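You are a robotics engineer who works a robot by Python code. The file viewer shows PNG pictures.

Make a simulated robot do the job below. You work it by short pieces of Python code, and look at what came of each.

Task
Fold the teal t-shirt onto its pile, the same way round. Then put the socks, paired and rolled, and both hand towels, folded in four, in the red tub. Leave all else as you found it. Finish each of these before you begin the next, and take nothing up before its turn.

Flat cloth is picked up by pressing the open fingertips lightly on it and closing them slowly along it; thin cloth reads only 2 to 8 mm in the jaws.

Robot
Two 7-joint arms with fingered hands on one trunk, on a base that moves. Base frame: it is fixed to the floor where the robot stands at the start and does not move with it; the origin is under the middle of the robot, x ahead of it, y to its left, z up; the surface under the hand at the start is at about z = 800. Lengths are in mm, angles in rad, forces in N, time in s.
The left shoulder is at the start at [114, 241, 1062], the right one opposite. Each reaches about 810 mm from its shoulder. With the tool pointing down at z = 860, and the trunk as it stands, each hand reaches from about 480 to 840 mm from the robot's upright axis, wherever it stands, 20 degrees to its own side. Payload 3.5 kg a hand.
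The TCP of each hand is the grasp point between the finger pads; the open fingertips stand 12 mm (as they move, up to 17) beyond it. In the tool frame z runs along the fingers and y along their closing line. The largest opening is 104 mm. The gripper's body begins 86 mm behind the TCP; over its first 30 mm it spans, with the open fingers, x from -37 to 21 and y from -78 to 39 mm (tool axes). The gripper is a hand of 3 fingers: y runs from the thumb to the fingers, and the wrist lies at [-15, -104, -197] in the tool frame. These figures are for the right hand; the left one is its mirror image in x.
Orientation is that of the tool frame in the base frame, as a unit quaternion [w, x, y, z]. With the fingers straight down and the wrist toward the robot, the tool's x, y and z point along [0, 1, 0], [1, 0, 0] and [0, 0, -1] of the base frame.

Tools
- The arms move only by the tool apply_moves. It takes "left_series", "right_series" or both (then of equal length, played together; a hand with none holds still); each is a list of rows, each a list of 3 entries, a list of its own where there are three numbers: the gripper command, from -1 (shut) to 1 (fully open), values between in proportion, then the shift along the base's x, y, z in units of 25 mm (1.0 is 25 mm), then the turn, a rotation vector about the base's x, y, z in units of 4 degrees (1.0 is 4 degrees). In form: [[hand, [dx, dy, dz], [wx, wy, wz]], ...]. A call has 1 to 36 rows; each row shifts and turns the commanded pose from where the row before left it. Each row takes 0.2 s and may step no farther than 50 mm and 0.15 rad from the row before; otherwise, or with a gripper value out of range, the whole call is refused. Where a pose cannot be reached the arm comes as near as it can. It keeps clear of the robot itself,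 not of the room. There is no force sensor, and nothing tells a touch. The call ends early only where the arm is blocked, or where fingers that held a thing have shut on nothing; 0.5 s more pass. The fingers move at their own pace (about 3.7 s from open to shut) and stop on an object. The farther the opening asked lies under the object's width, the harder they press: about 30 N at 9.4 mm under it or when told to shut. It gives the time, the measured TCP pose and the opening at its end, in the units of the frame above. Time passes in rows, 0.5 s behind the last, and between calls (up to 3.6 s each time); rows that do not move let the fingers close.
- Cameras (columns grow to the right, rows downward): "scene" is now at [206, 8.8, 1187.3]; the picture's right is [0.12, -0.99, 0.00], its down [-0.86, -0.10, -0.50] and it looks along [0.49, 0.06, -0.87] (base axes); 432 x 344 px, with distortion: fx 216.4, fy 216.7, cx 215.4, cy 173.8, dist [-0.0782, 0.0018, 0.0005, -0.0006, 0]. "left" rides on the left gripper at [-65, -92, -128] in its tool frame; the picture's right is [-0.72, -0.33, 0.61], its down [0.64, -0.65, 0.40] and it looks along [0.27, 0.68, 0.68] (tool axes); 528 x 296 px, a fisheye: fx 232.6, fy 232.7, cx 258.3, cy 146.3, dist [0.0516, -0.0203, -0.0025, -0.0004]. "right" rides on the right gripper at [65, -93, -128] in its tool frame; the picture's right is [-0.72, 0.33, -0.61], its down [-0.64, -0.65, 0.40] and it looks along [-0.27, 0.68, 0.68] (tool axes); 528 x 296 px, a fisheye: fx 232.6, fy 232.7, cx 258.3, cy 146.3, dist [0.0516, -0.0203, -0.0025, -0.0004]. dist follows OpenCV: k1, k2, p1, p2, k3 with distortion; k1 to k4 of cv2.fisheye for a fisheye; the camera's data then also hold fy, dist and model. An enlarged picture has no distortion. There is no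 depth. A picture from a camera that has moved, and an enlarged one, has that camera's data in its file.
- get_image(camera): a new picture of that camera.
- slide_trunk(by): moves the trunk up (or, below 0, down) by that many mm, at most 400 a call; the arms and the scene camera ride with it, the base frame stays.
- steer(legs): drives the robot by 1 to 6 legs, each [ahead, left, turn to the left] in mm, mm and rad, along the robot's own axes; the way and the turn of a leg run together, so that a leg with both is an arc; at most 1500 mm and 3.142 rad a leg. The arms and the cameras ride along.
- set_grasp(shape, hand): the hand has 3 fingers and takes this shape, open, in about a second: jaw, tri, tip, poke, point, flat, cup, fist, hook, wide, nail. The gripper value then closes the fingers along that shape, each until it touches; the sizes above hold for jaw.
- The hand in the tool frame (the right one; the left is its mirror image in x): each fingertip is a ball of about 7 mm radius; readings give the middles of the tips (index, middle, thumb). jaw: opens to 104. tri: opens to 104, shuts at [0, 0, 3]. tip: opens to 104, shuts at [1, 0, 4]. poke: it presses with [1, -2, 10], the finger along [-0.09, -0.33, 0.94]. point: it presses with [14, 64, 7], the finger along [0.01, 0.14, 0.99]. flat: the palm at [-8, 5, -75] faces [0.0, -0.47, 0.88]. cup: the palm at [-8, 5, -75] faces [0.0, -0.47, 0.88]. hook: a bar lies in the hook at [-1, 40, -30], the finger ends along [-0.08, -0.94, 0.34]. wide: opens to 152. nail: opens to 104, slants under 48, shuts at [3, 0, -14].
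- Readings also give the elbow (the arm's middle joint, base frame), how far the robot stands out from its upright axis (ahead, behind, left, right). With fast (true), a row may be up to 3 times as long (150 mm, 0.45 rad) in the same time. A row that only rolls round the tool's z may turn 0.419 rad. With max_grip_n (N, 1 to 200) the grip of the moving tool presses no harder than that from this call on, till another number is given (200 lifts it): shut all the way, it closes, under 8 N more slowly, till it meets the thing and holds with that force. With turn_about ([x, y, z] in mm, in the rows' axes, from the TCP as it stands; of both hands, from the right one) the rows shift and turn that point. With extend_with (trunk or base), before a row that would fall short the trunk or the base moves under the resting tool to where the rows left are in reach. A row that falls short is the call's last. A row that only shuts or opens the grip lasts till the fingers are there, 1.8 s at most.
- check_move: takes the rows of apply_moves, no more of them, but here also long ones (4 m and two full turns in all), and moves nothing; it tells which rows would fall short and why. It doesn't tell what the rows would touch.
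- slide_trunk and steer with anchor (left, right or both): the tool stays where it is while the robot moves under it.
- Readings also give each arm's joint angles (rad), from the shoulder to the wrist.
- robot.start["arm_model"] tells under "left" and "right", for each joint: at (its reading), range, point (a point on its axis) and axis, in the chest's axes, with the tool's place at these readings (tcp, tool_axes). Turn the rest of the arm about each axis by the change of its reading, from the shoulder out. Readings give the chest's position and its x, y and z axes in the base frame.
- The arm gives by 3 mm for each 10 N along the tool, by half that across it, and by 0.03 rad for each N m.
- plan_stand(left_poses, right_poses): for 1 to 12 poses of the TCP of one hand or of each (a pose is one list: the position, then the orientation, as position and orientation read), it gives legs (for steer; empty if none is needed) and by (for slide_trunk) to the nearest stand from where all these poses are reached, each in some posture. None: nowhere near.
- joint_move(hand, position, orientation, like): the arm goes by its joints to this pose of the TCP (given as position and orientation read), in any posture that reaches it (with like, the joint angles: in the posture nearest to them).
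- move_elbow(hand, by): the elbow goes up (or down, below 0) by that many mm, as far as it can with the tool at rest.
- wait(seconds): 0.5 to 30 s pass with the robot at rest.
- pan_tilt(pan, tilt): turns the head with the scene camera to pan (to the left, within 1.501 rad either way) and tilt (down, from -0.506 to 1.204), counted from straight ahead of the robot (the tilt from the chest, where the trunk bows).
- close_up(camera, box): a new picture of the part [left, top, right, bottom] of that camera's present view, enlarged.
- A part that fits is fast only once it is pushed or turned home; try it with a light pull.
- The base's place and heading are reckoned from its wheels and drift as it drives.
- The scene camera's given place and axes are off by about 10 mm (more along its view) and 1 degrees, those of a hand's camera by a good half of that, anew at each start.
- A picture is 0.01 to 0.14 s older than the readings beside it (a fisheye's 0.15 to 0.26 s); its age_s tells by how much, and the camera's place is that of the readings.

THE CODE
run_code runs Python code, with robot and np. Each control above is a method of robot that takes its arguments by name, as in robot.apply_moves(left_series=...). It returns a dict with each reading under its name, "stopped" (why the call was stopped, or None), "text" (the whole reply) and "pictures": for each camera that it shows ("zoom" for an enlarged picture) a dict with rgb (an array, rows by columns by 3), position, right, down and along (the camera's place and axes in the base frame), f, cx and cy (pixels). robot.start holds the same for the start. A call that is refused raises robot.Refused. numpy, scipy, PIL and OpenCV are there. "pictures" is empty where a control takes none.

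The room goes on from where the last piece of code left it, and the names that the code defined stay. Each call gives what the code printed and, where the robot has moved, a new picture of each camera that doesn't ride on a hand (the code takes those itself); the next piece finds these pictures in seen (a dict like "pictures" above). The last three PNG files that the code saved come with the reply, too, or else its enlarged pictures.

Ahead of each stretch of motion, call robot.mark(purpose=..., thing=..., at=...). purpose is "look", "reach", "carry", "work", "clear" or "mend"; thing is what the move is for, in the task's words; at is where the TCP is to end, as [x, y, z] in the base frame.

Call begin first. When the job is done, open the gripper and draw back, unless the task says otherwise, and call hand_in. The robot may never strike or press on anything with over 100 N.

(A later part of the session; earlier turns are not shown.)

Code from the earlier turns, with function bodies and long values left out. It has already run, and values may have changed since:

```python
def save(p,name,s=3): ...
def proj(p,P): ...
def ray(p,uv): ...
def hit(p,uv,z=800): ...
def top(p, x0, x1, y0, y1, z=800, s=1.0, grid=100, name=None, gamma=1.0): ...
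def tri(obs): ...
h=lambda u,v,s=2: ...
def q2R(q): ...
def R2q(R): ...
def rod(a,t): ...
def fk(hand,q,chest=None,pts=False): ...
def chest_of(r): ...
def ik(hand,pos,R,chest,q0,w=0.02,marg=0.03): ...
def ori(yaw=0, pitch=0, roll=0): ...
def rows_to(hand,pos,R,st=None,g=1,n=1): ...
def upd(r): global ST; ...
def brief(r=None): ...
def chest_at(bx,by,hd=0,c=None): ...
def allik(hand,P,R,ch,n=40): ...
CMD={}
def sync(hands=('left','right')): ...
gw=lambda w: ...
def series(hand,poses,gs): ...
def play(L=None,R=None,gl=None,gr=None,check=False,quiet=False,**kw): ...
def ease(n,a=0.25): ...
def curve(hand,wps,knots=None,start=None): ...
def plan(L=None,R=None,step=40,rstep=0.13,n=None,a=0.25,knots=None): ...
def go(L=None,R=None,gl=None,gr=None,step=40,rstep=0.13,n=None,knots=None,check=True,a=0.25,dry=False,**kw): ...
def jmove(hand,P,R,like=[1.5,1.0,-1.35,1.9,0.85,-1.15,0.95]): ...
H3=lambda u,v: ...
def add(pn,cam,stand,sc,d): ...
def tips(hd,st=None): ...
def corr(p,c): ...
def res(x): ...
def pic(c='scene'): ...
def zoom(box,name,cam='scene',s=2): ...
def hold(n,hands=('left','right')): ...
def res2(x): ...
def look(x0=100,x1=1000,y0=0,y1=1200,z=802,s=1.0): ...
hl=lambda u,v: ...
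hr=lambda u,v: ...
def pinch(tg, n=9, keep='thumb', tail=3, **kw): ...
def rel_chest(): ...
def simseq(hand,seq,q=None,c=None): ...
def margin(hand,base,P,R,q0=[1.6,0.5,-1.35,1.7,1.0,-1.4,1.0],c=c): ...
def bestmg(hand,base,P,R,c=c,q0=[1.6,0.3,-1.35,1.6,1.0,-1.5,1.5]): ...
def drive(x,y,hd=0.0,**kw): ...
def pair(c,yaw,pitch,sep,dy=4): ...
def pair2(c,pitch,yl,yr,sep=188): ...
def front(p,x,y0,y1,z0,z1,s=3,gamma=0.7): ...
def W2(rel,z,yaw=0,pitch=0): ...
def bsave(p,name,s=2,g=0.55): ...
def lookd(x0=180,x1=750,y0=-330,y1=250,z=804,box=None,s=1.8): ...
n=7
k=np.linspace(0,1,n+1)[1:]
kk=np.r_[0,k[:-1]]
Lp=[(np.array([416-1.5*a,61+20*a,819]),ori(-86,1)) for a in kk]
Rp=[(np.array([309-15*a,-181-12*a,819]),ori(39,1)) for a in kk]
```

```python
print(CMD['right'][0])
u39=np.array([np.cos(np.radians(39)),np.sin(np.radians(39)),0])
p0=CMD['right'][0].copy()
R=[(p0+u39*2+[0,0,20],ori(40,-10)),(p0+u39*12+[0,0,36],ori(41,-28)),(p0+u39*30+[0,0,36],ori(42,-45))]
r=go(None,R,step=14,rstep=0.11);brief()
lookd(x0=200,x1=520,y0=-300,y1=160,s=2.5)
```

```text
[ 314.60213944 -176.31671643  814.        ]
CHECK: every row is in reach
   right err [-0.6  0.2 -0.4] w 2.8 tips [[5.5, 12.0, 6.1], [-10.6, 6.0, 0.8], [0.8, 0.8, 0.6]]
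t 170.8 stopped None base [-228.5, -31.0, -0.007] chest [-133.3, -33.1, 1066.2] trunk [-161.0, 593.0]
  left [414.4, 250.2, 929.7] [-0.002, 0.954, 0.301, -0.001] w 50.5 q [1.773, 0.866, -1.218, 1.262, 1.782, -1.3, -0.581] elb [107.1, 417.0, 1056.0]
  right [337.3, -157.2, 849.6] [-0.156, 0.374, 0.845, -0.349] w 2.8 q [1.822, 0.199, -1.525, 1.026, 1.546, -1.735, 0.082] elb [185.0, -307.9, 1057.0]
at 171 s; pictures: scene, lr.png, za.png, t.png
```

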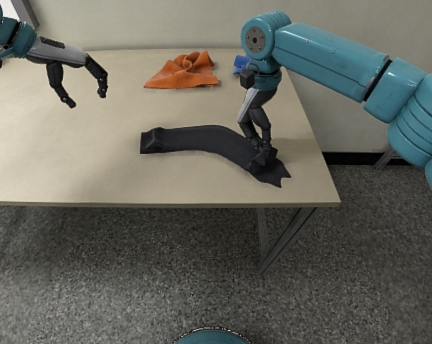

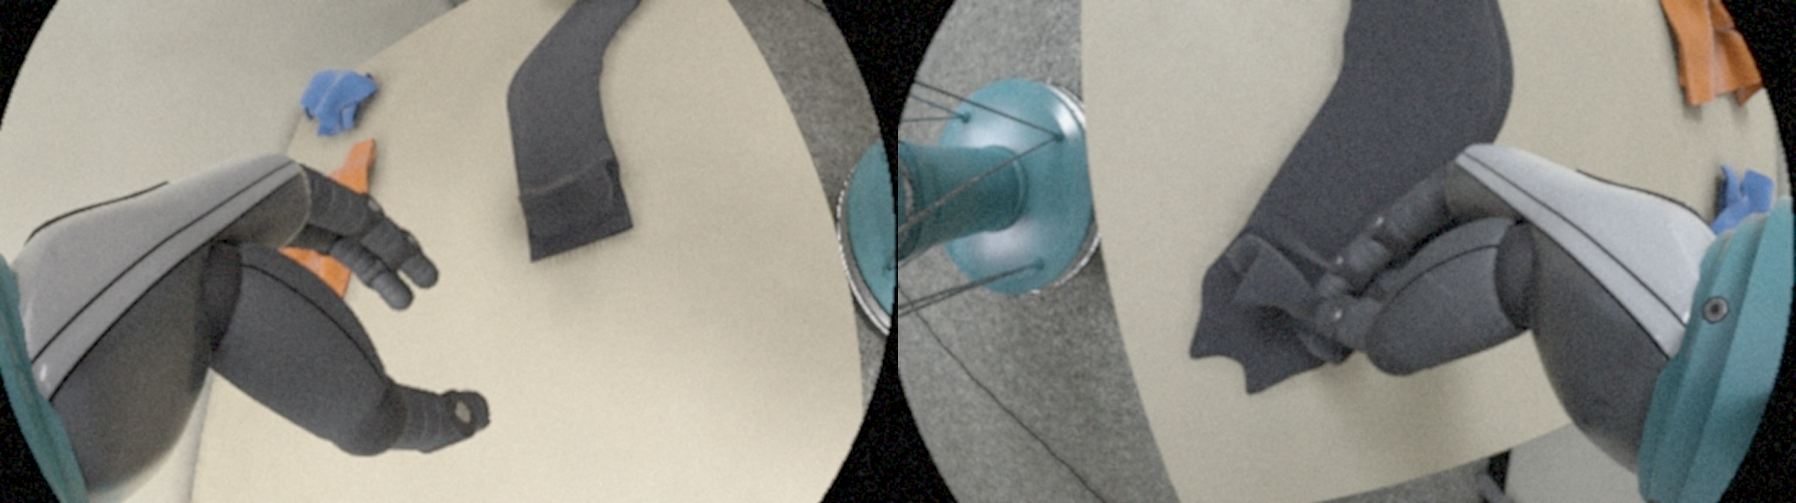

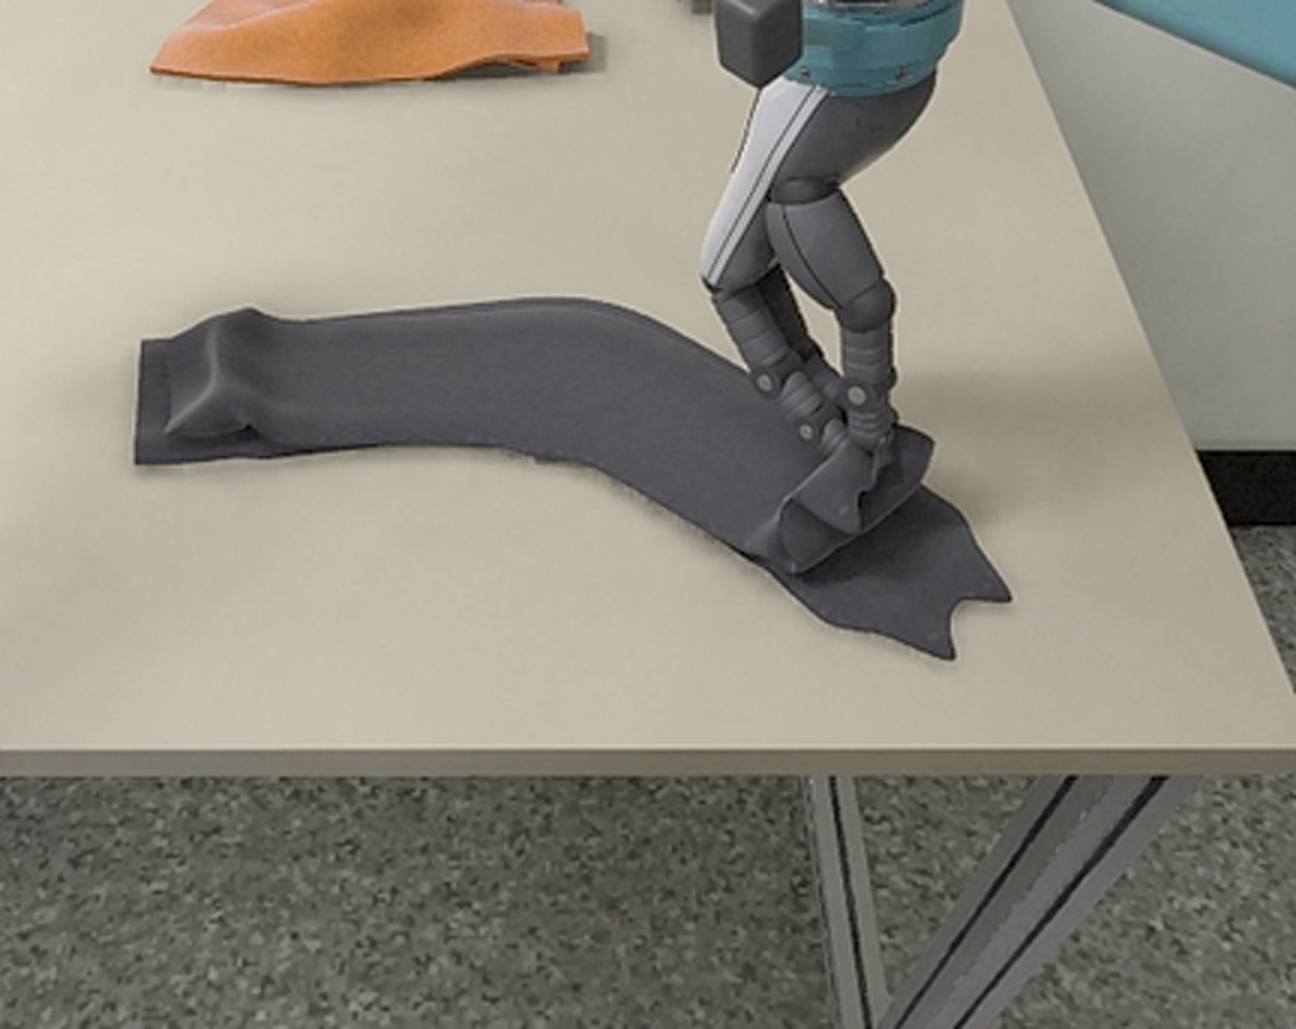

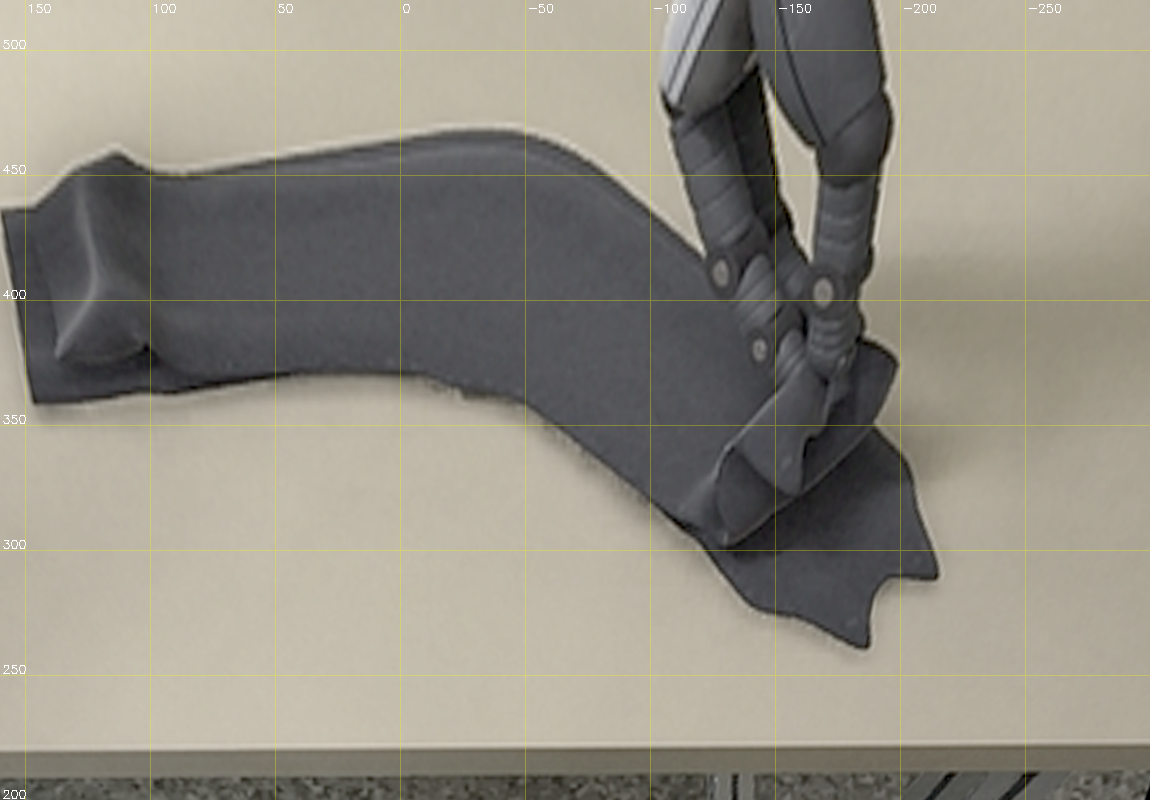

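```python
robot.mark(purpose='mend',thing='socks',at=[298,-185,822])
R=[([318,-170,842],ori(42,-20)),([301,-182,826],ori(42,2)),([297,-185,820],ori(42,4))]
r=go(None,R,step=14,rstep=0.13)
r=go(None,[([297,-185,826],ori(42,3))],n=6,gr=gw(48),check=False)
lookd(x0=200,x1=520,y0=-300,y1=160,s=2.5)
```

```text
CHECK: every row is in reach
   right err [ 0.1  0.6 -0.2] w 2.5 tips [[7.3, 12.0, 4.4], [-10.6, 6.0, 0.8], [0.8, 0.8, 0.6]]
   right err [-0.1  0.4 -0.3] w 48.5 tips [[5.3, 30.4, 3.6], [-11.5, 30.8, 4.2], [-0.1, -30.8, 3.1]]
at 175 s; pictures: scene, lr.png, za.png, t.png
```

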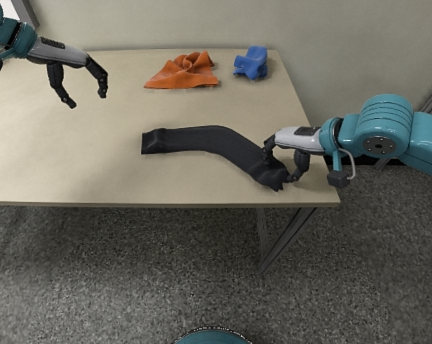

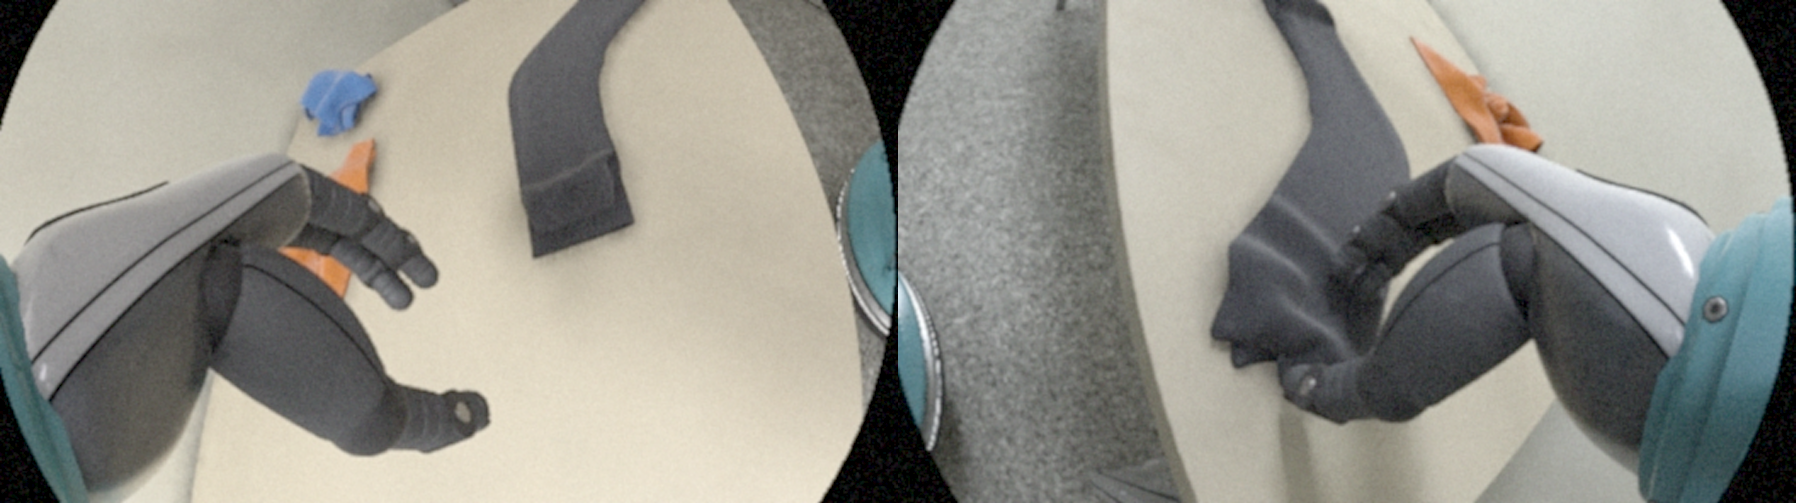

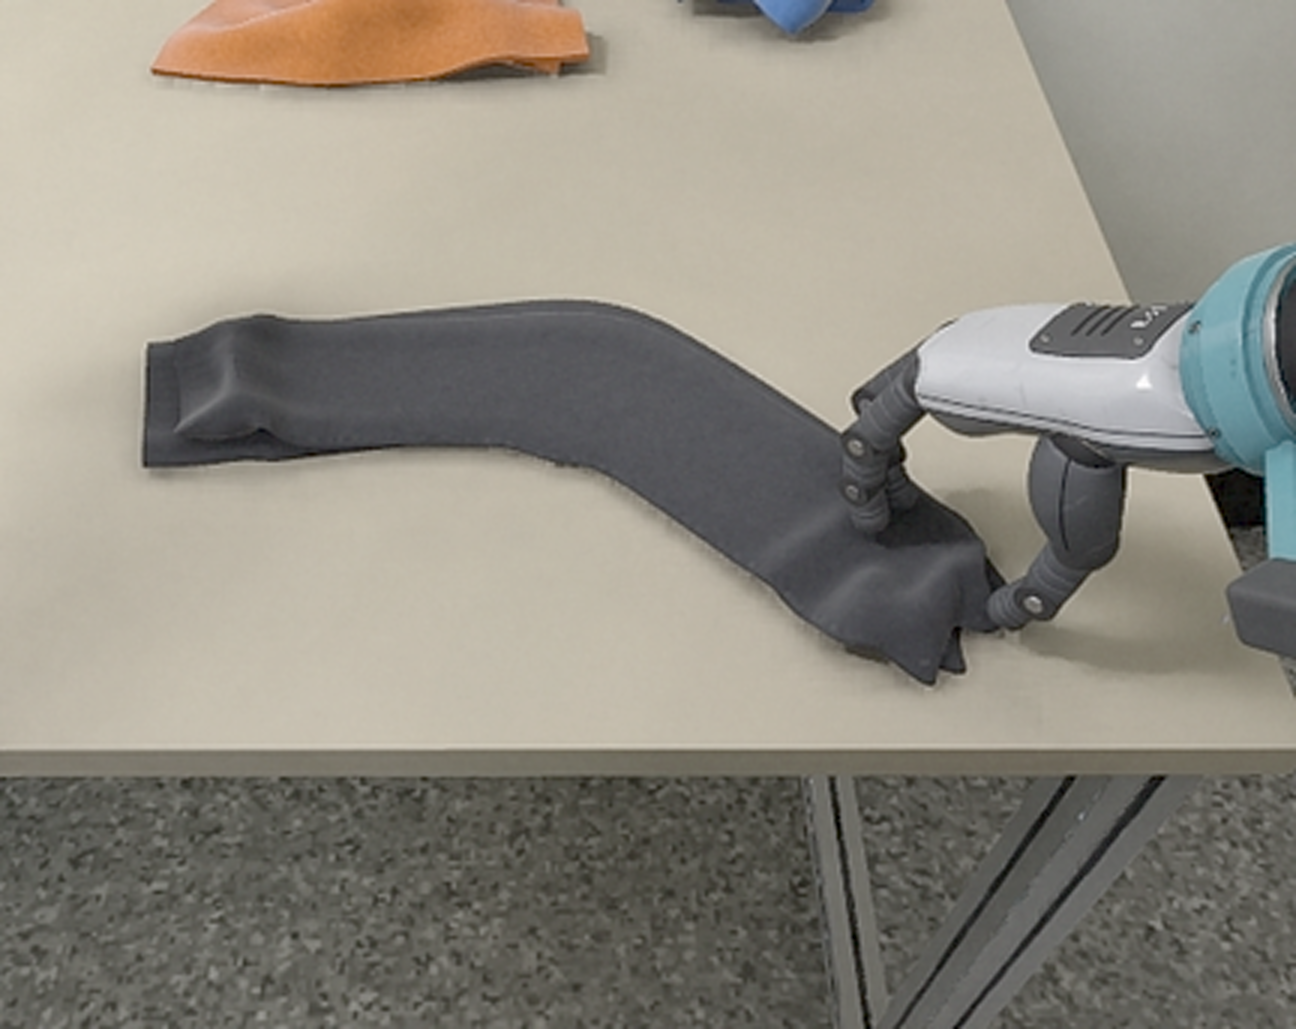

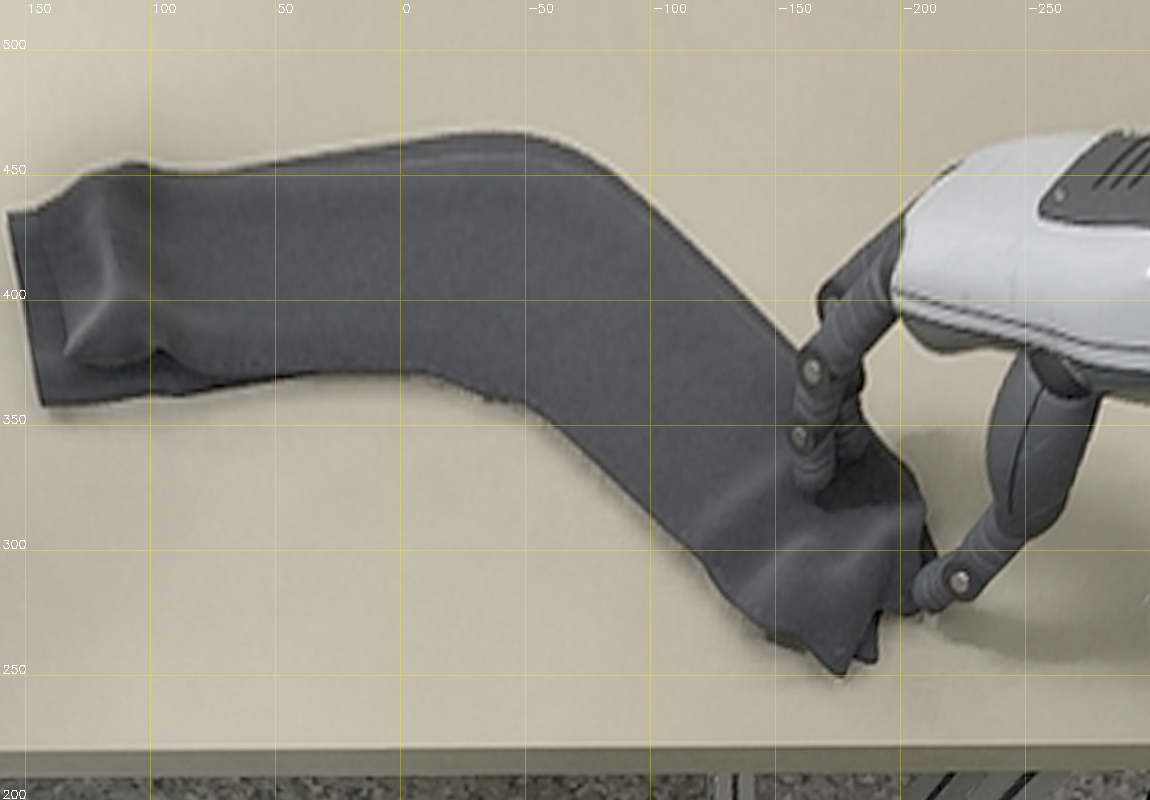

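```python
robot.mark(purpose='work',thing='socks',at=[345,-135,828])
def uv_(a): return np.array([np.cos(np.radians(a)),np.sin(np.radians(a)),0])
r=go(None,[([304,-174,836],ori(42,2)),([312,-163,830],ori(42,1)),([312,-163,812],ori(42,1))],step=12,gr=gw(42))
r=pinch({'right':-0.5},n=8)
p0=CMD['right'][0].copy();print(p0)
r=go(None,[(p0+uv_(42)*2+[0,0,14],ori(42,-8)),(p0+uv_(42)*10+[0,0,28],ori(42,-22))],step=12,rstep=0.11)
lookd(x0=200,x1=520,y0=-300,y1=160,s=2.5)
```

```text
CHECK: every row is in reach
   right err [0.4 0.6 3.7] w 40.0 tips [[6.0, 27.9, 3.7], [-10.9, 27.2, 4.0], [0.7, -29.3, 3.6]]
   right err [0.3 0.7 3.2] w 6.0 tips [[6.3, 9.9, 4.2], [-9.5, 8.0, 2.2], [3.4, -6.4, 0.5]]
[ 318.31673102 -157.31238985  812.        ]
CHECK: every row is in reach
   right err [0.3 0.1 0.4] w 2.0 tips [[6.3, 9.9, 4.2], [-11.6, 3.3, 1.9], [3.3, -5.4, 1.8]]
at 181 s; pictures: scene, lr.png, za.png, t.png
```

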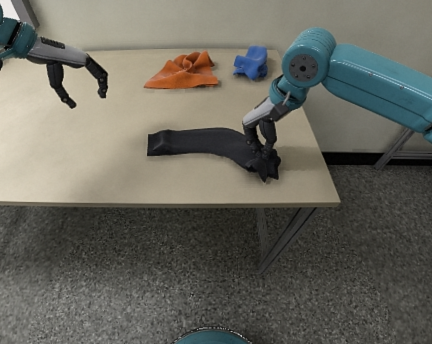

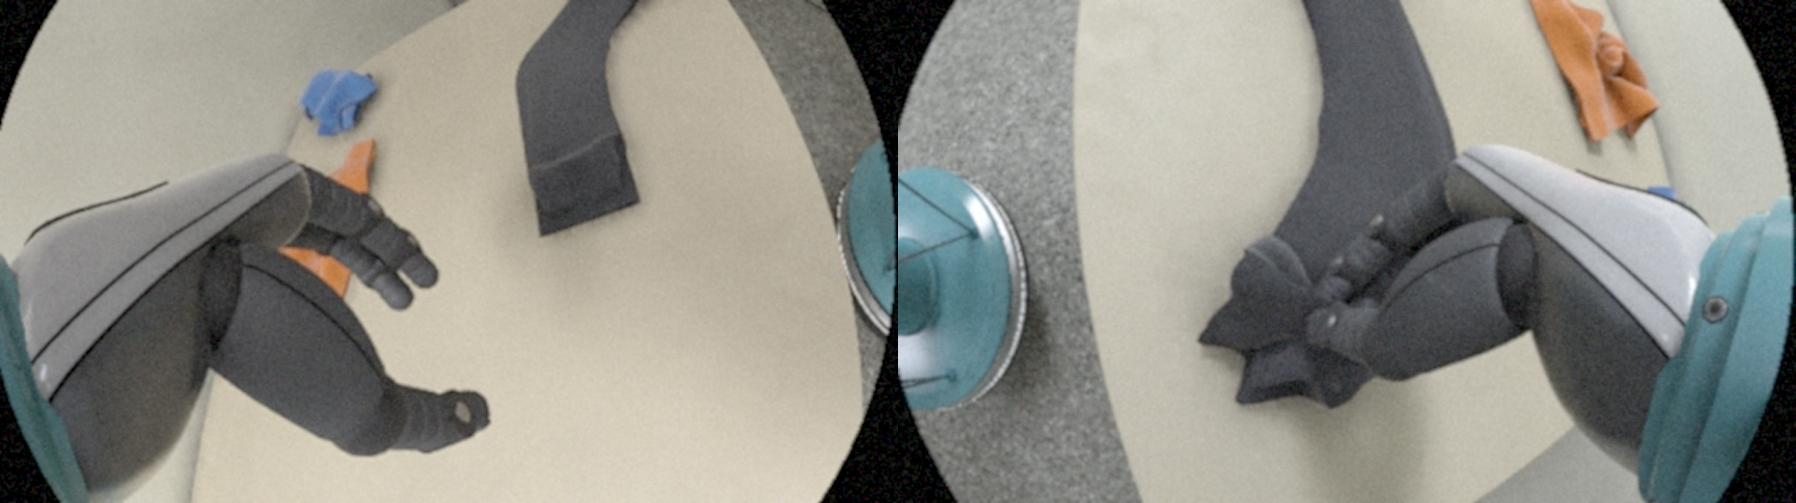

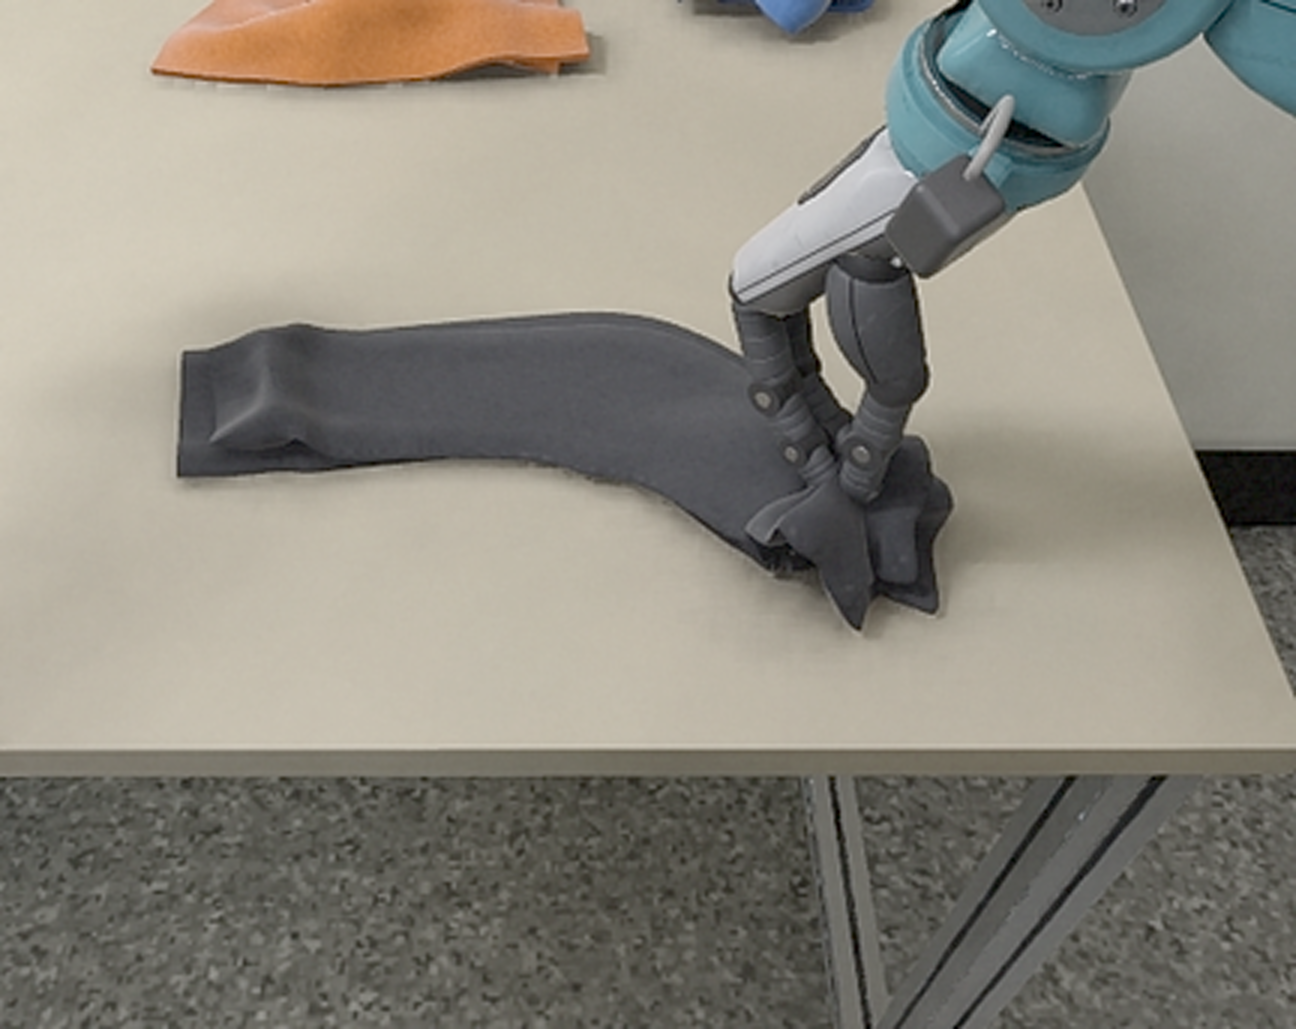

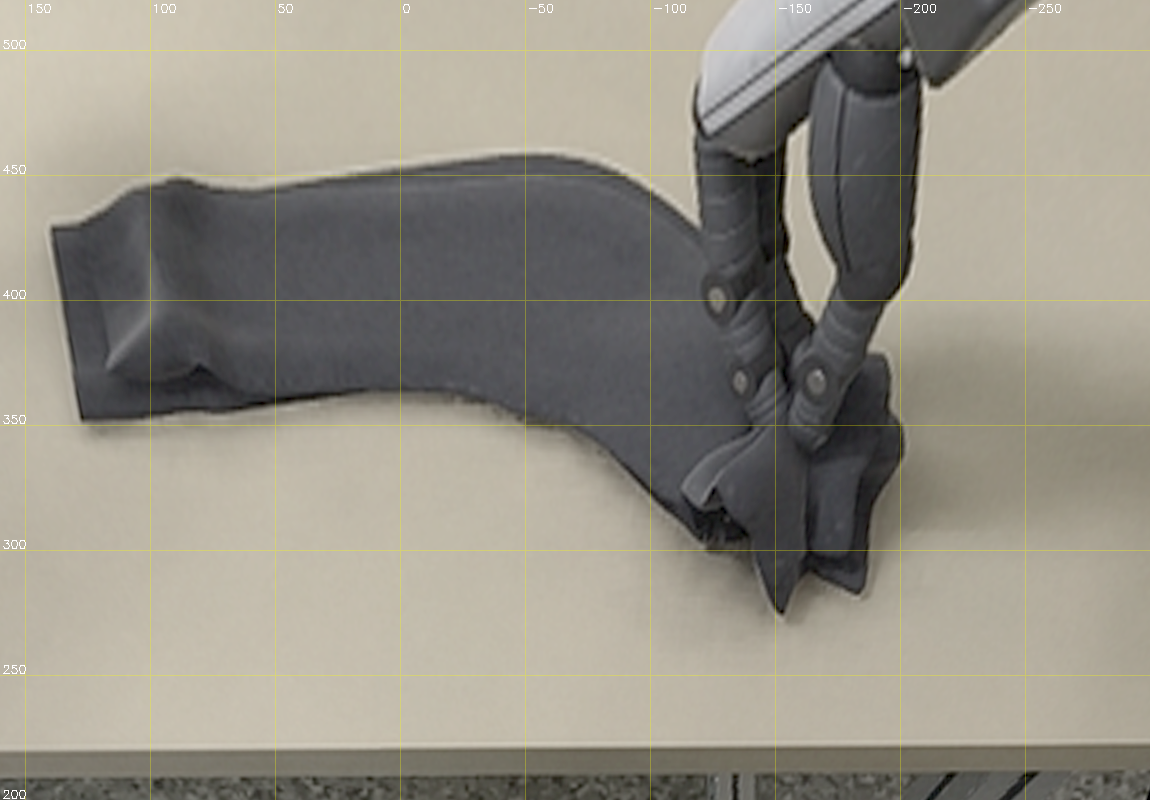

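```python
u=uv_(44)
r=go(None,[(p0+u*28+[0,0,40],ori(43,-32)),(p0+u*48+[0,0,34],ori(44,-40)),(p0+u*60+[0,0,20],ori(44,-40))],step=12,rstep=0.11)
lookd(x0=200,x1=520,y0=-300,y1=160,s=2.5)
```

```text
CHECK: every row is in reach
   right err [-0.6  0.2 -0.4] w 1.2 tips [[4.9, 10.2, 4.2], [-11.1, 2.7, 1.5], [2.1, -5.3, 2.6]]
at 183 s; pictures: scene, lr.png, za.png, t.png
```

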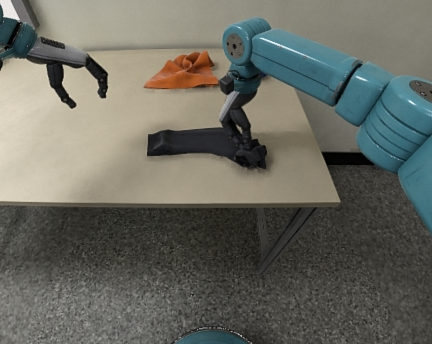

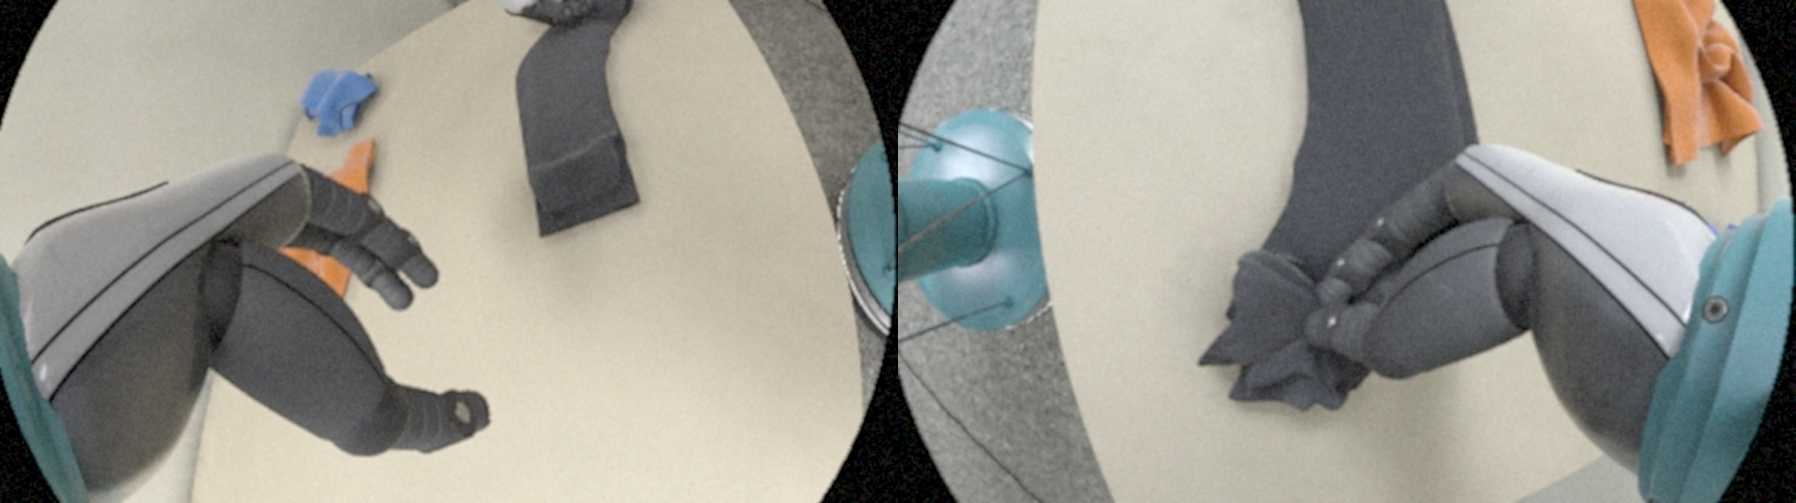

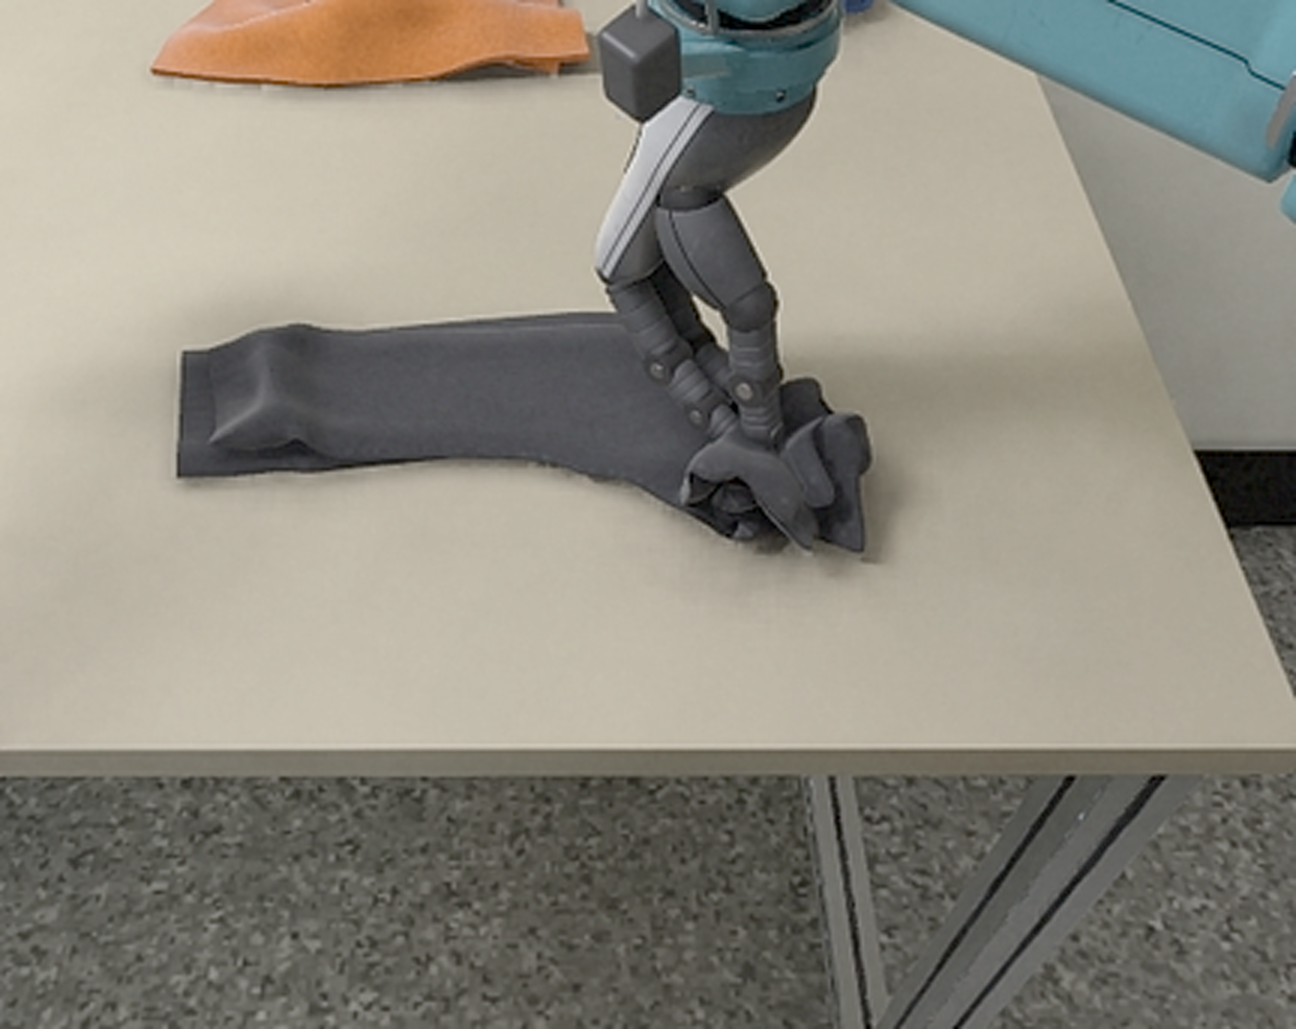

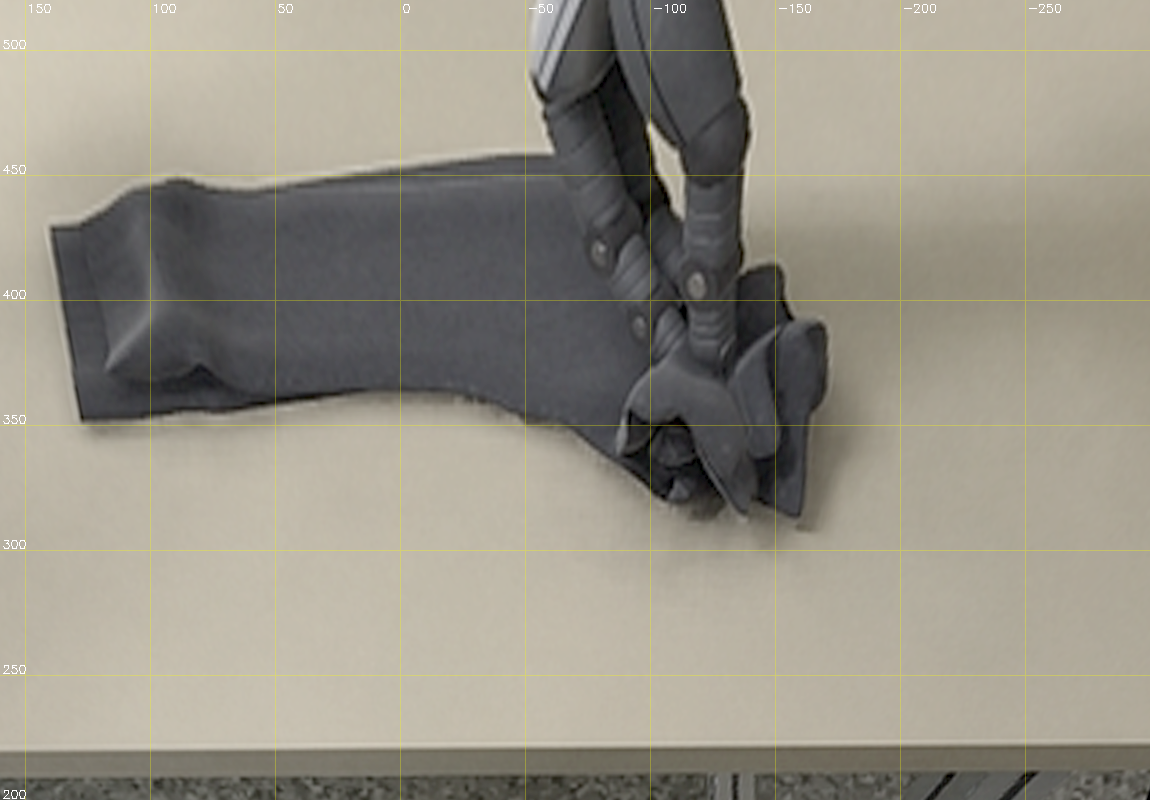

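```python
robot.mark(purpose='mend',thing='socks',at=[236,-125,822])
r=go(None,[(p0+u*30+[0,0,30],ori(42,-25)),([312,-152,830],ori(36,-5)),([270,-140,824],ori(24,2)),([236,-128,822],ori(18,2))],step=18,rstep=0.12);brief()
lookd(x0=150,x1=520,y0=-250,y1=200,s=2.5)
```

```text
CHECK: every row is in reach
   right err [ 0.2 -0.3  0.3] w 1.2 tips [[6.6, 10.9, 4.8], [-10.6, 3.6, 1.9], [1.5, -3.6, 1.9]]
t 186.6 stopped None base [-228.5, -31.0, -0.007] chest [-133.5, -33.1, 1066.9] trunk [-161.0, 593.0]
  left [414.4, 250.2, 929.6] [-0.002, 0.954, 0.301, -0.001] w 50.5 q [1.772, 0.866, -1.22, 1.262, 1.782, -1.299, -0.581] elb [106.0, 417.0, 1057.0]
  right [236.2, -128.3, 822.3] [0.011, 0.588, 0.809, 0.018] w 1.2 q [1.566, 0.735, -1.478, 2.37, 0.705, -1.456, 1.306] elb [116.0, -457.0, 999.0]
at 187 s; pictures: scene, lr.png, za.png, t.png
```

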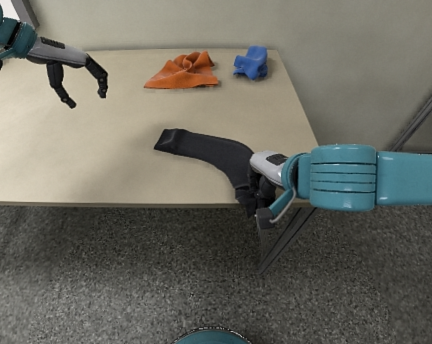

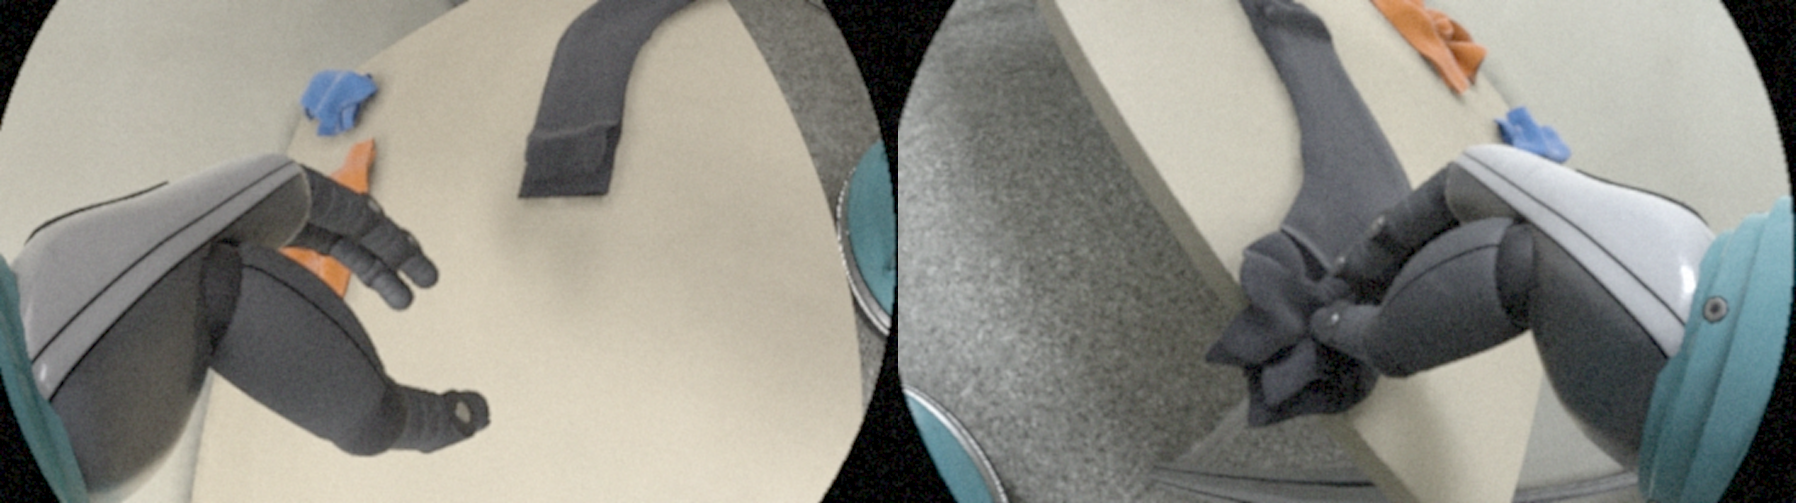

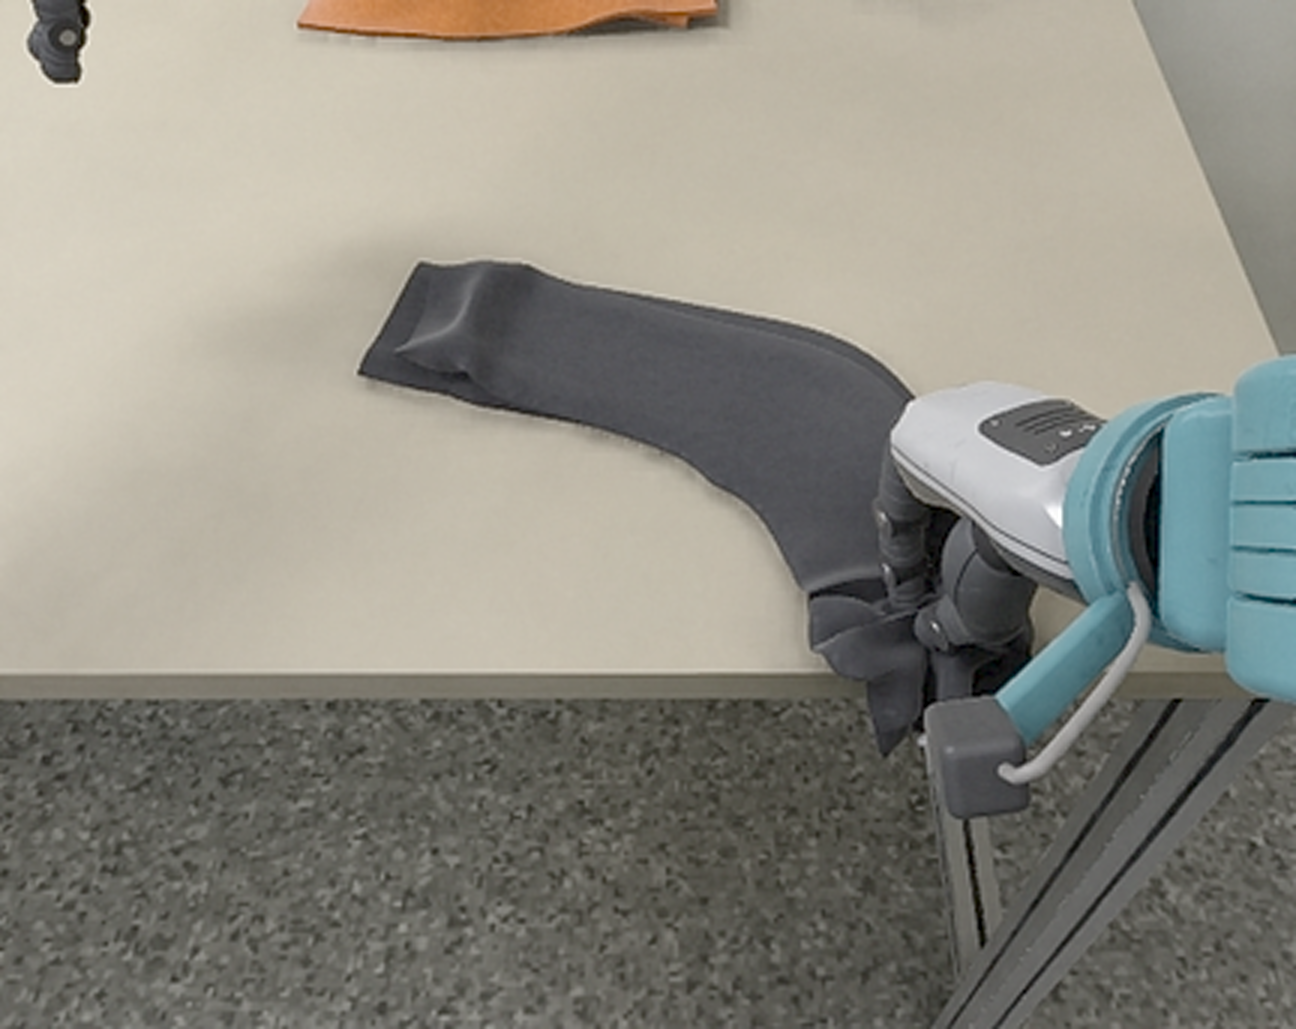

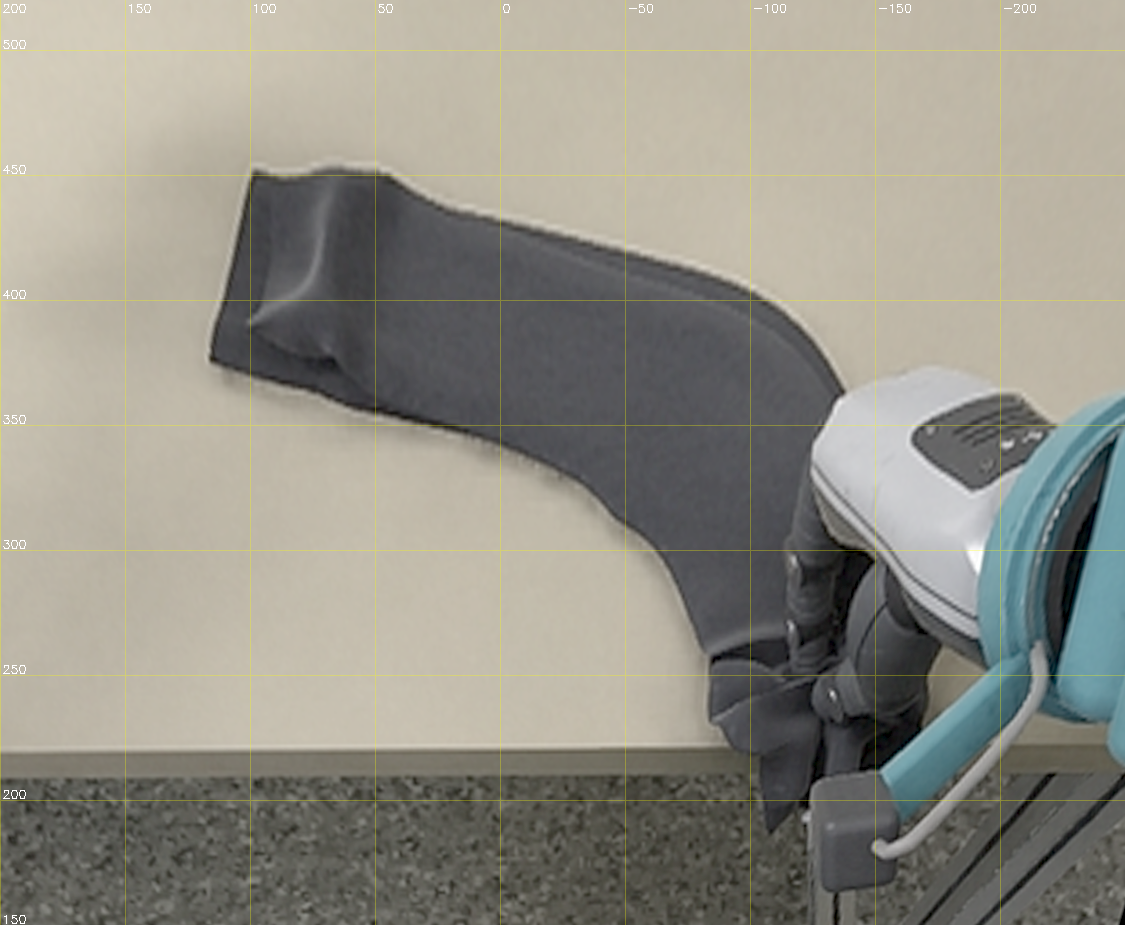

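```python
drive(-215,215,-0.007,anchor='right')
r=upd(robot.pan_tilt(pan=-0.55,tilt=0.85))
p=CMD['right'][0].copy();u=uv_(18)
r=go(None,[(p-u*18+[0,0,1],ori(18,2))],n=7,gr=gw(50),check=False)
r=go(None,[(p-u*26+[0,0,22],ori(18,8)),(p-u*62+[0,0,30],ori(18,25))],step=20);brief()
lookd(x0=150,x1=520,y0=-250,y1=200,s=2.5)
```

```text
base [-216.2, 221.7, -0.008] None L [429.5, 500.9, 929.3] 50.5 R [236.9, -123.0, 821.9] 1.2
   right err [-0.6  0.3  0. ] w 50.5 tips [[6.3, 31.9, 3.9], [-11.4, 31.6, 4.2], [-0.2, -33.7, 2.8]]
CHECK: every row is in reach
   right err [ 0.4 -1.3 -0.1] w 50.5 tips [[6.3, 31.9, 3.9], [-11.4, 31.6, 4.2], [-0.2, -33.7, 2.8]]
t 196.7 stopped None base [-216.2, 221.7, -0.008] chest [-118.7, 217.4, 1066.9] trunk [-161.0, 593.0]
  left [429.3, 500.8, 929.5] [-0.002, 0.954, 0.301, -0.001] w 50.5 q [1.77, 0.866, -1.22, 1.262, 1.782, -1.299, -0.581] elb [121.0, 668.0, 1057.0]
  right [178.3, -143.5, 851.8] [0.127, 0.573, 0.79, 0.175] w 50.5 q [1.59, 2.114, -1.775, 2.515, 0.707, -0.173, 0.637] elb [-234.0, -295.0, 1088.0]
at 197 s; pictures: scene, lr.png, za.png, t.png
```

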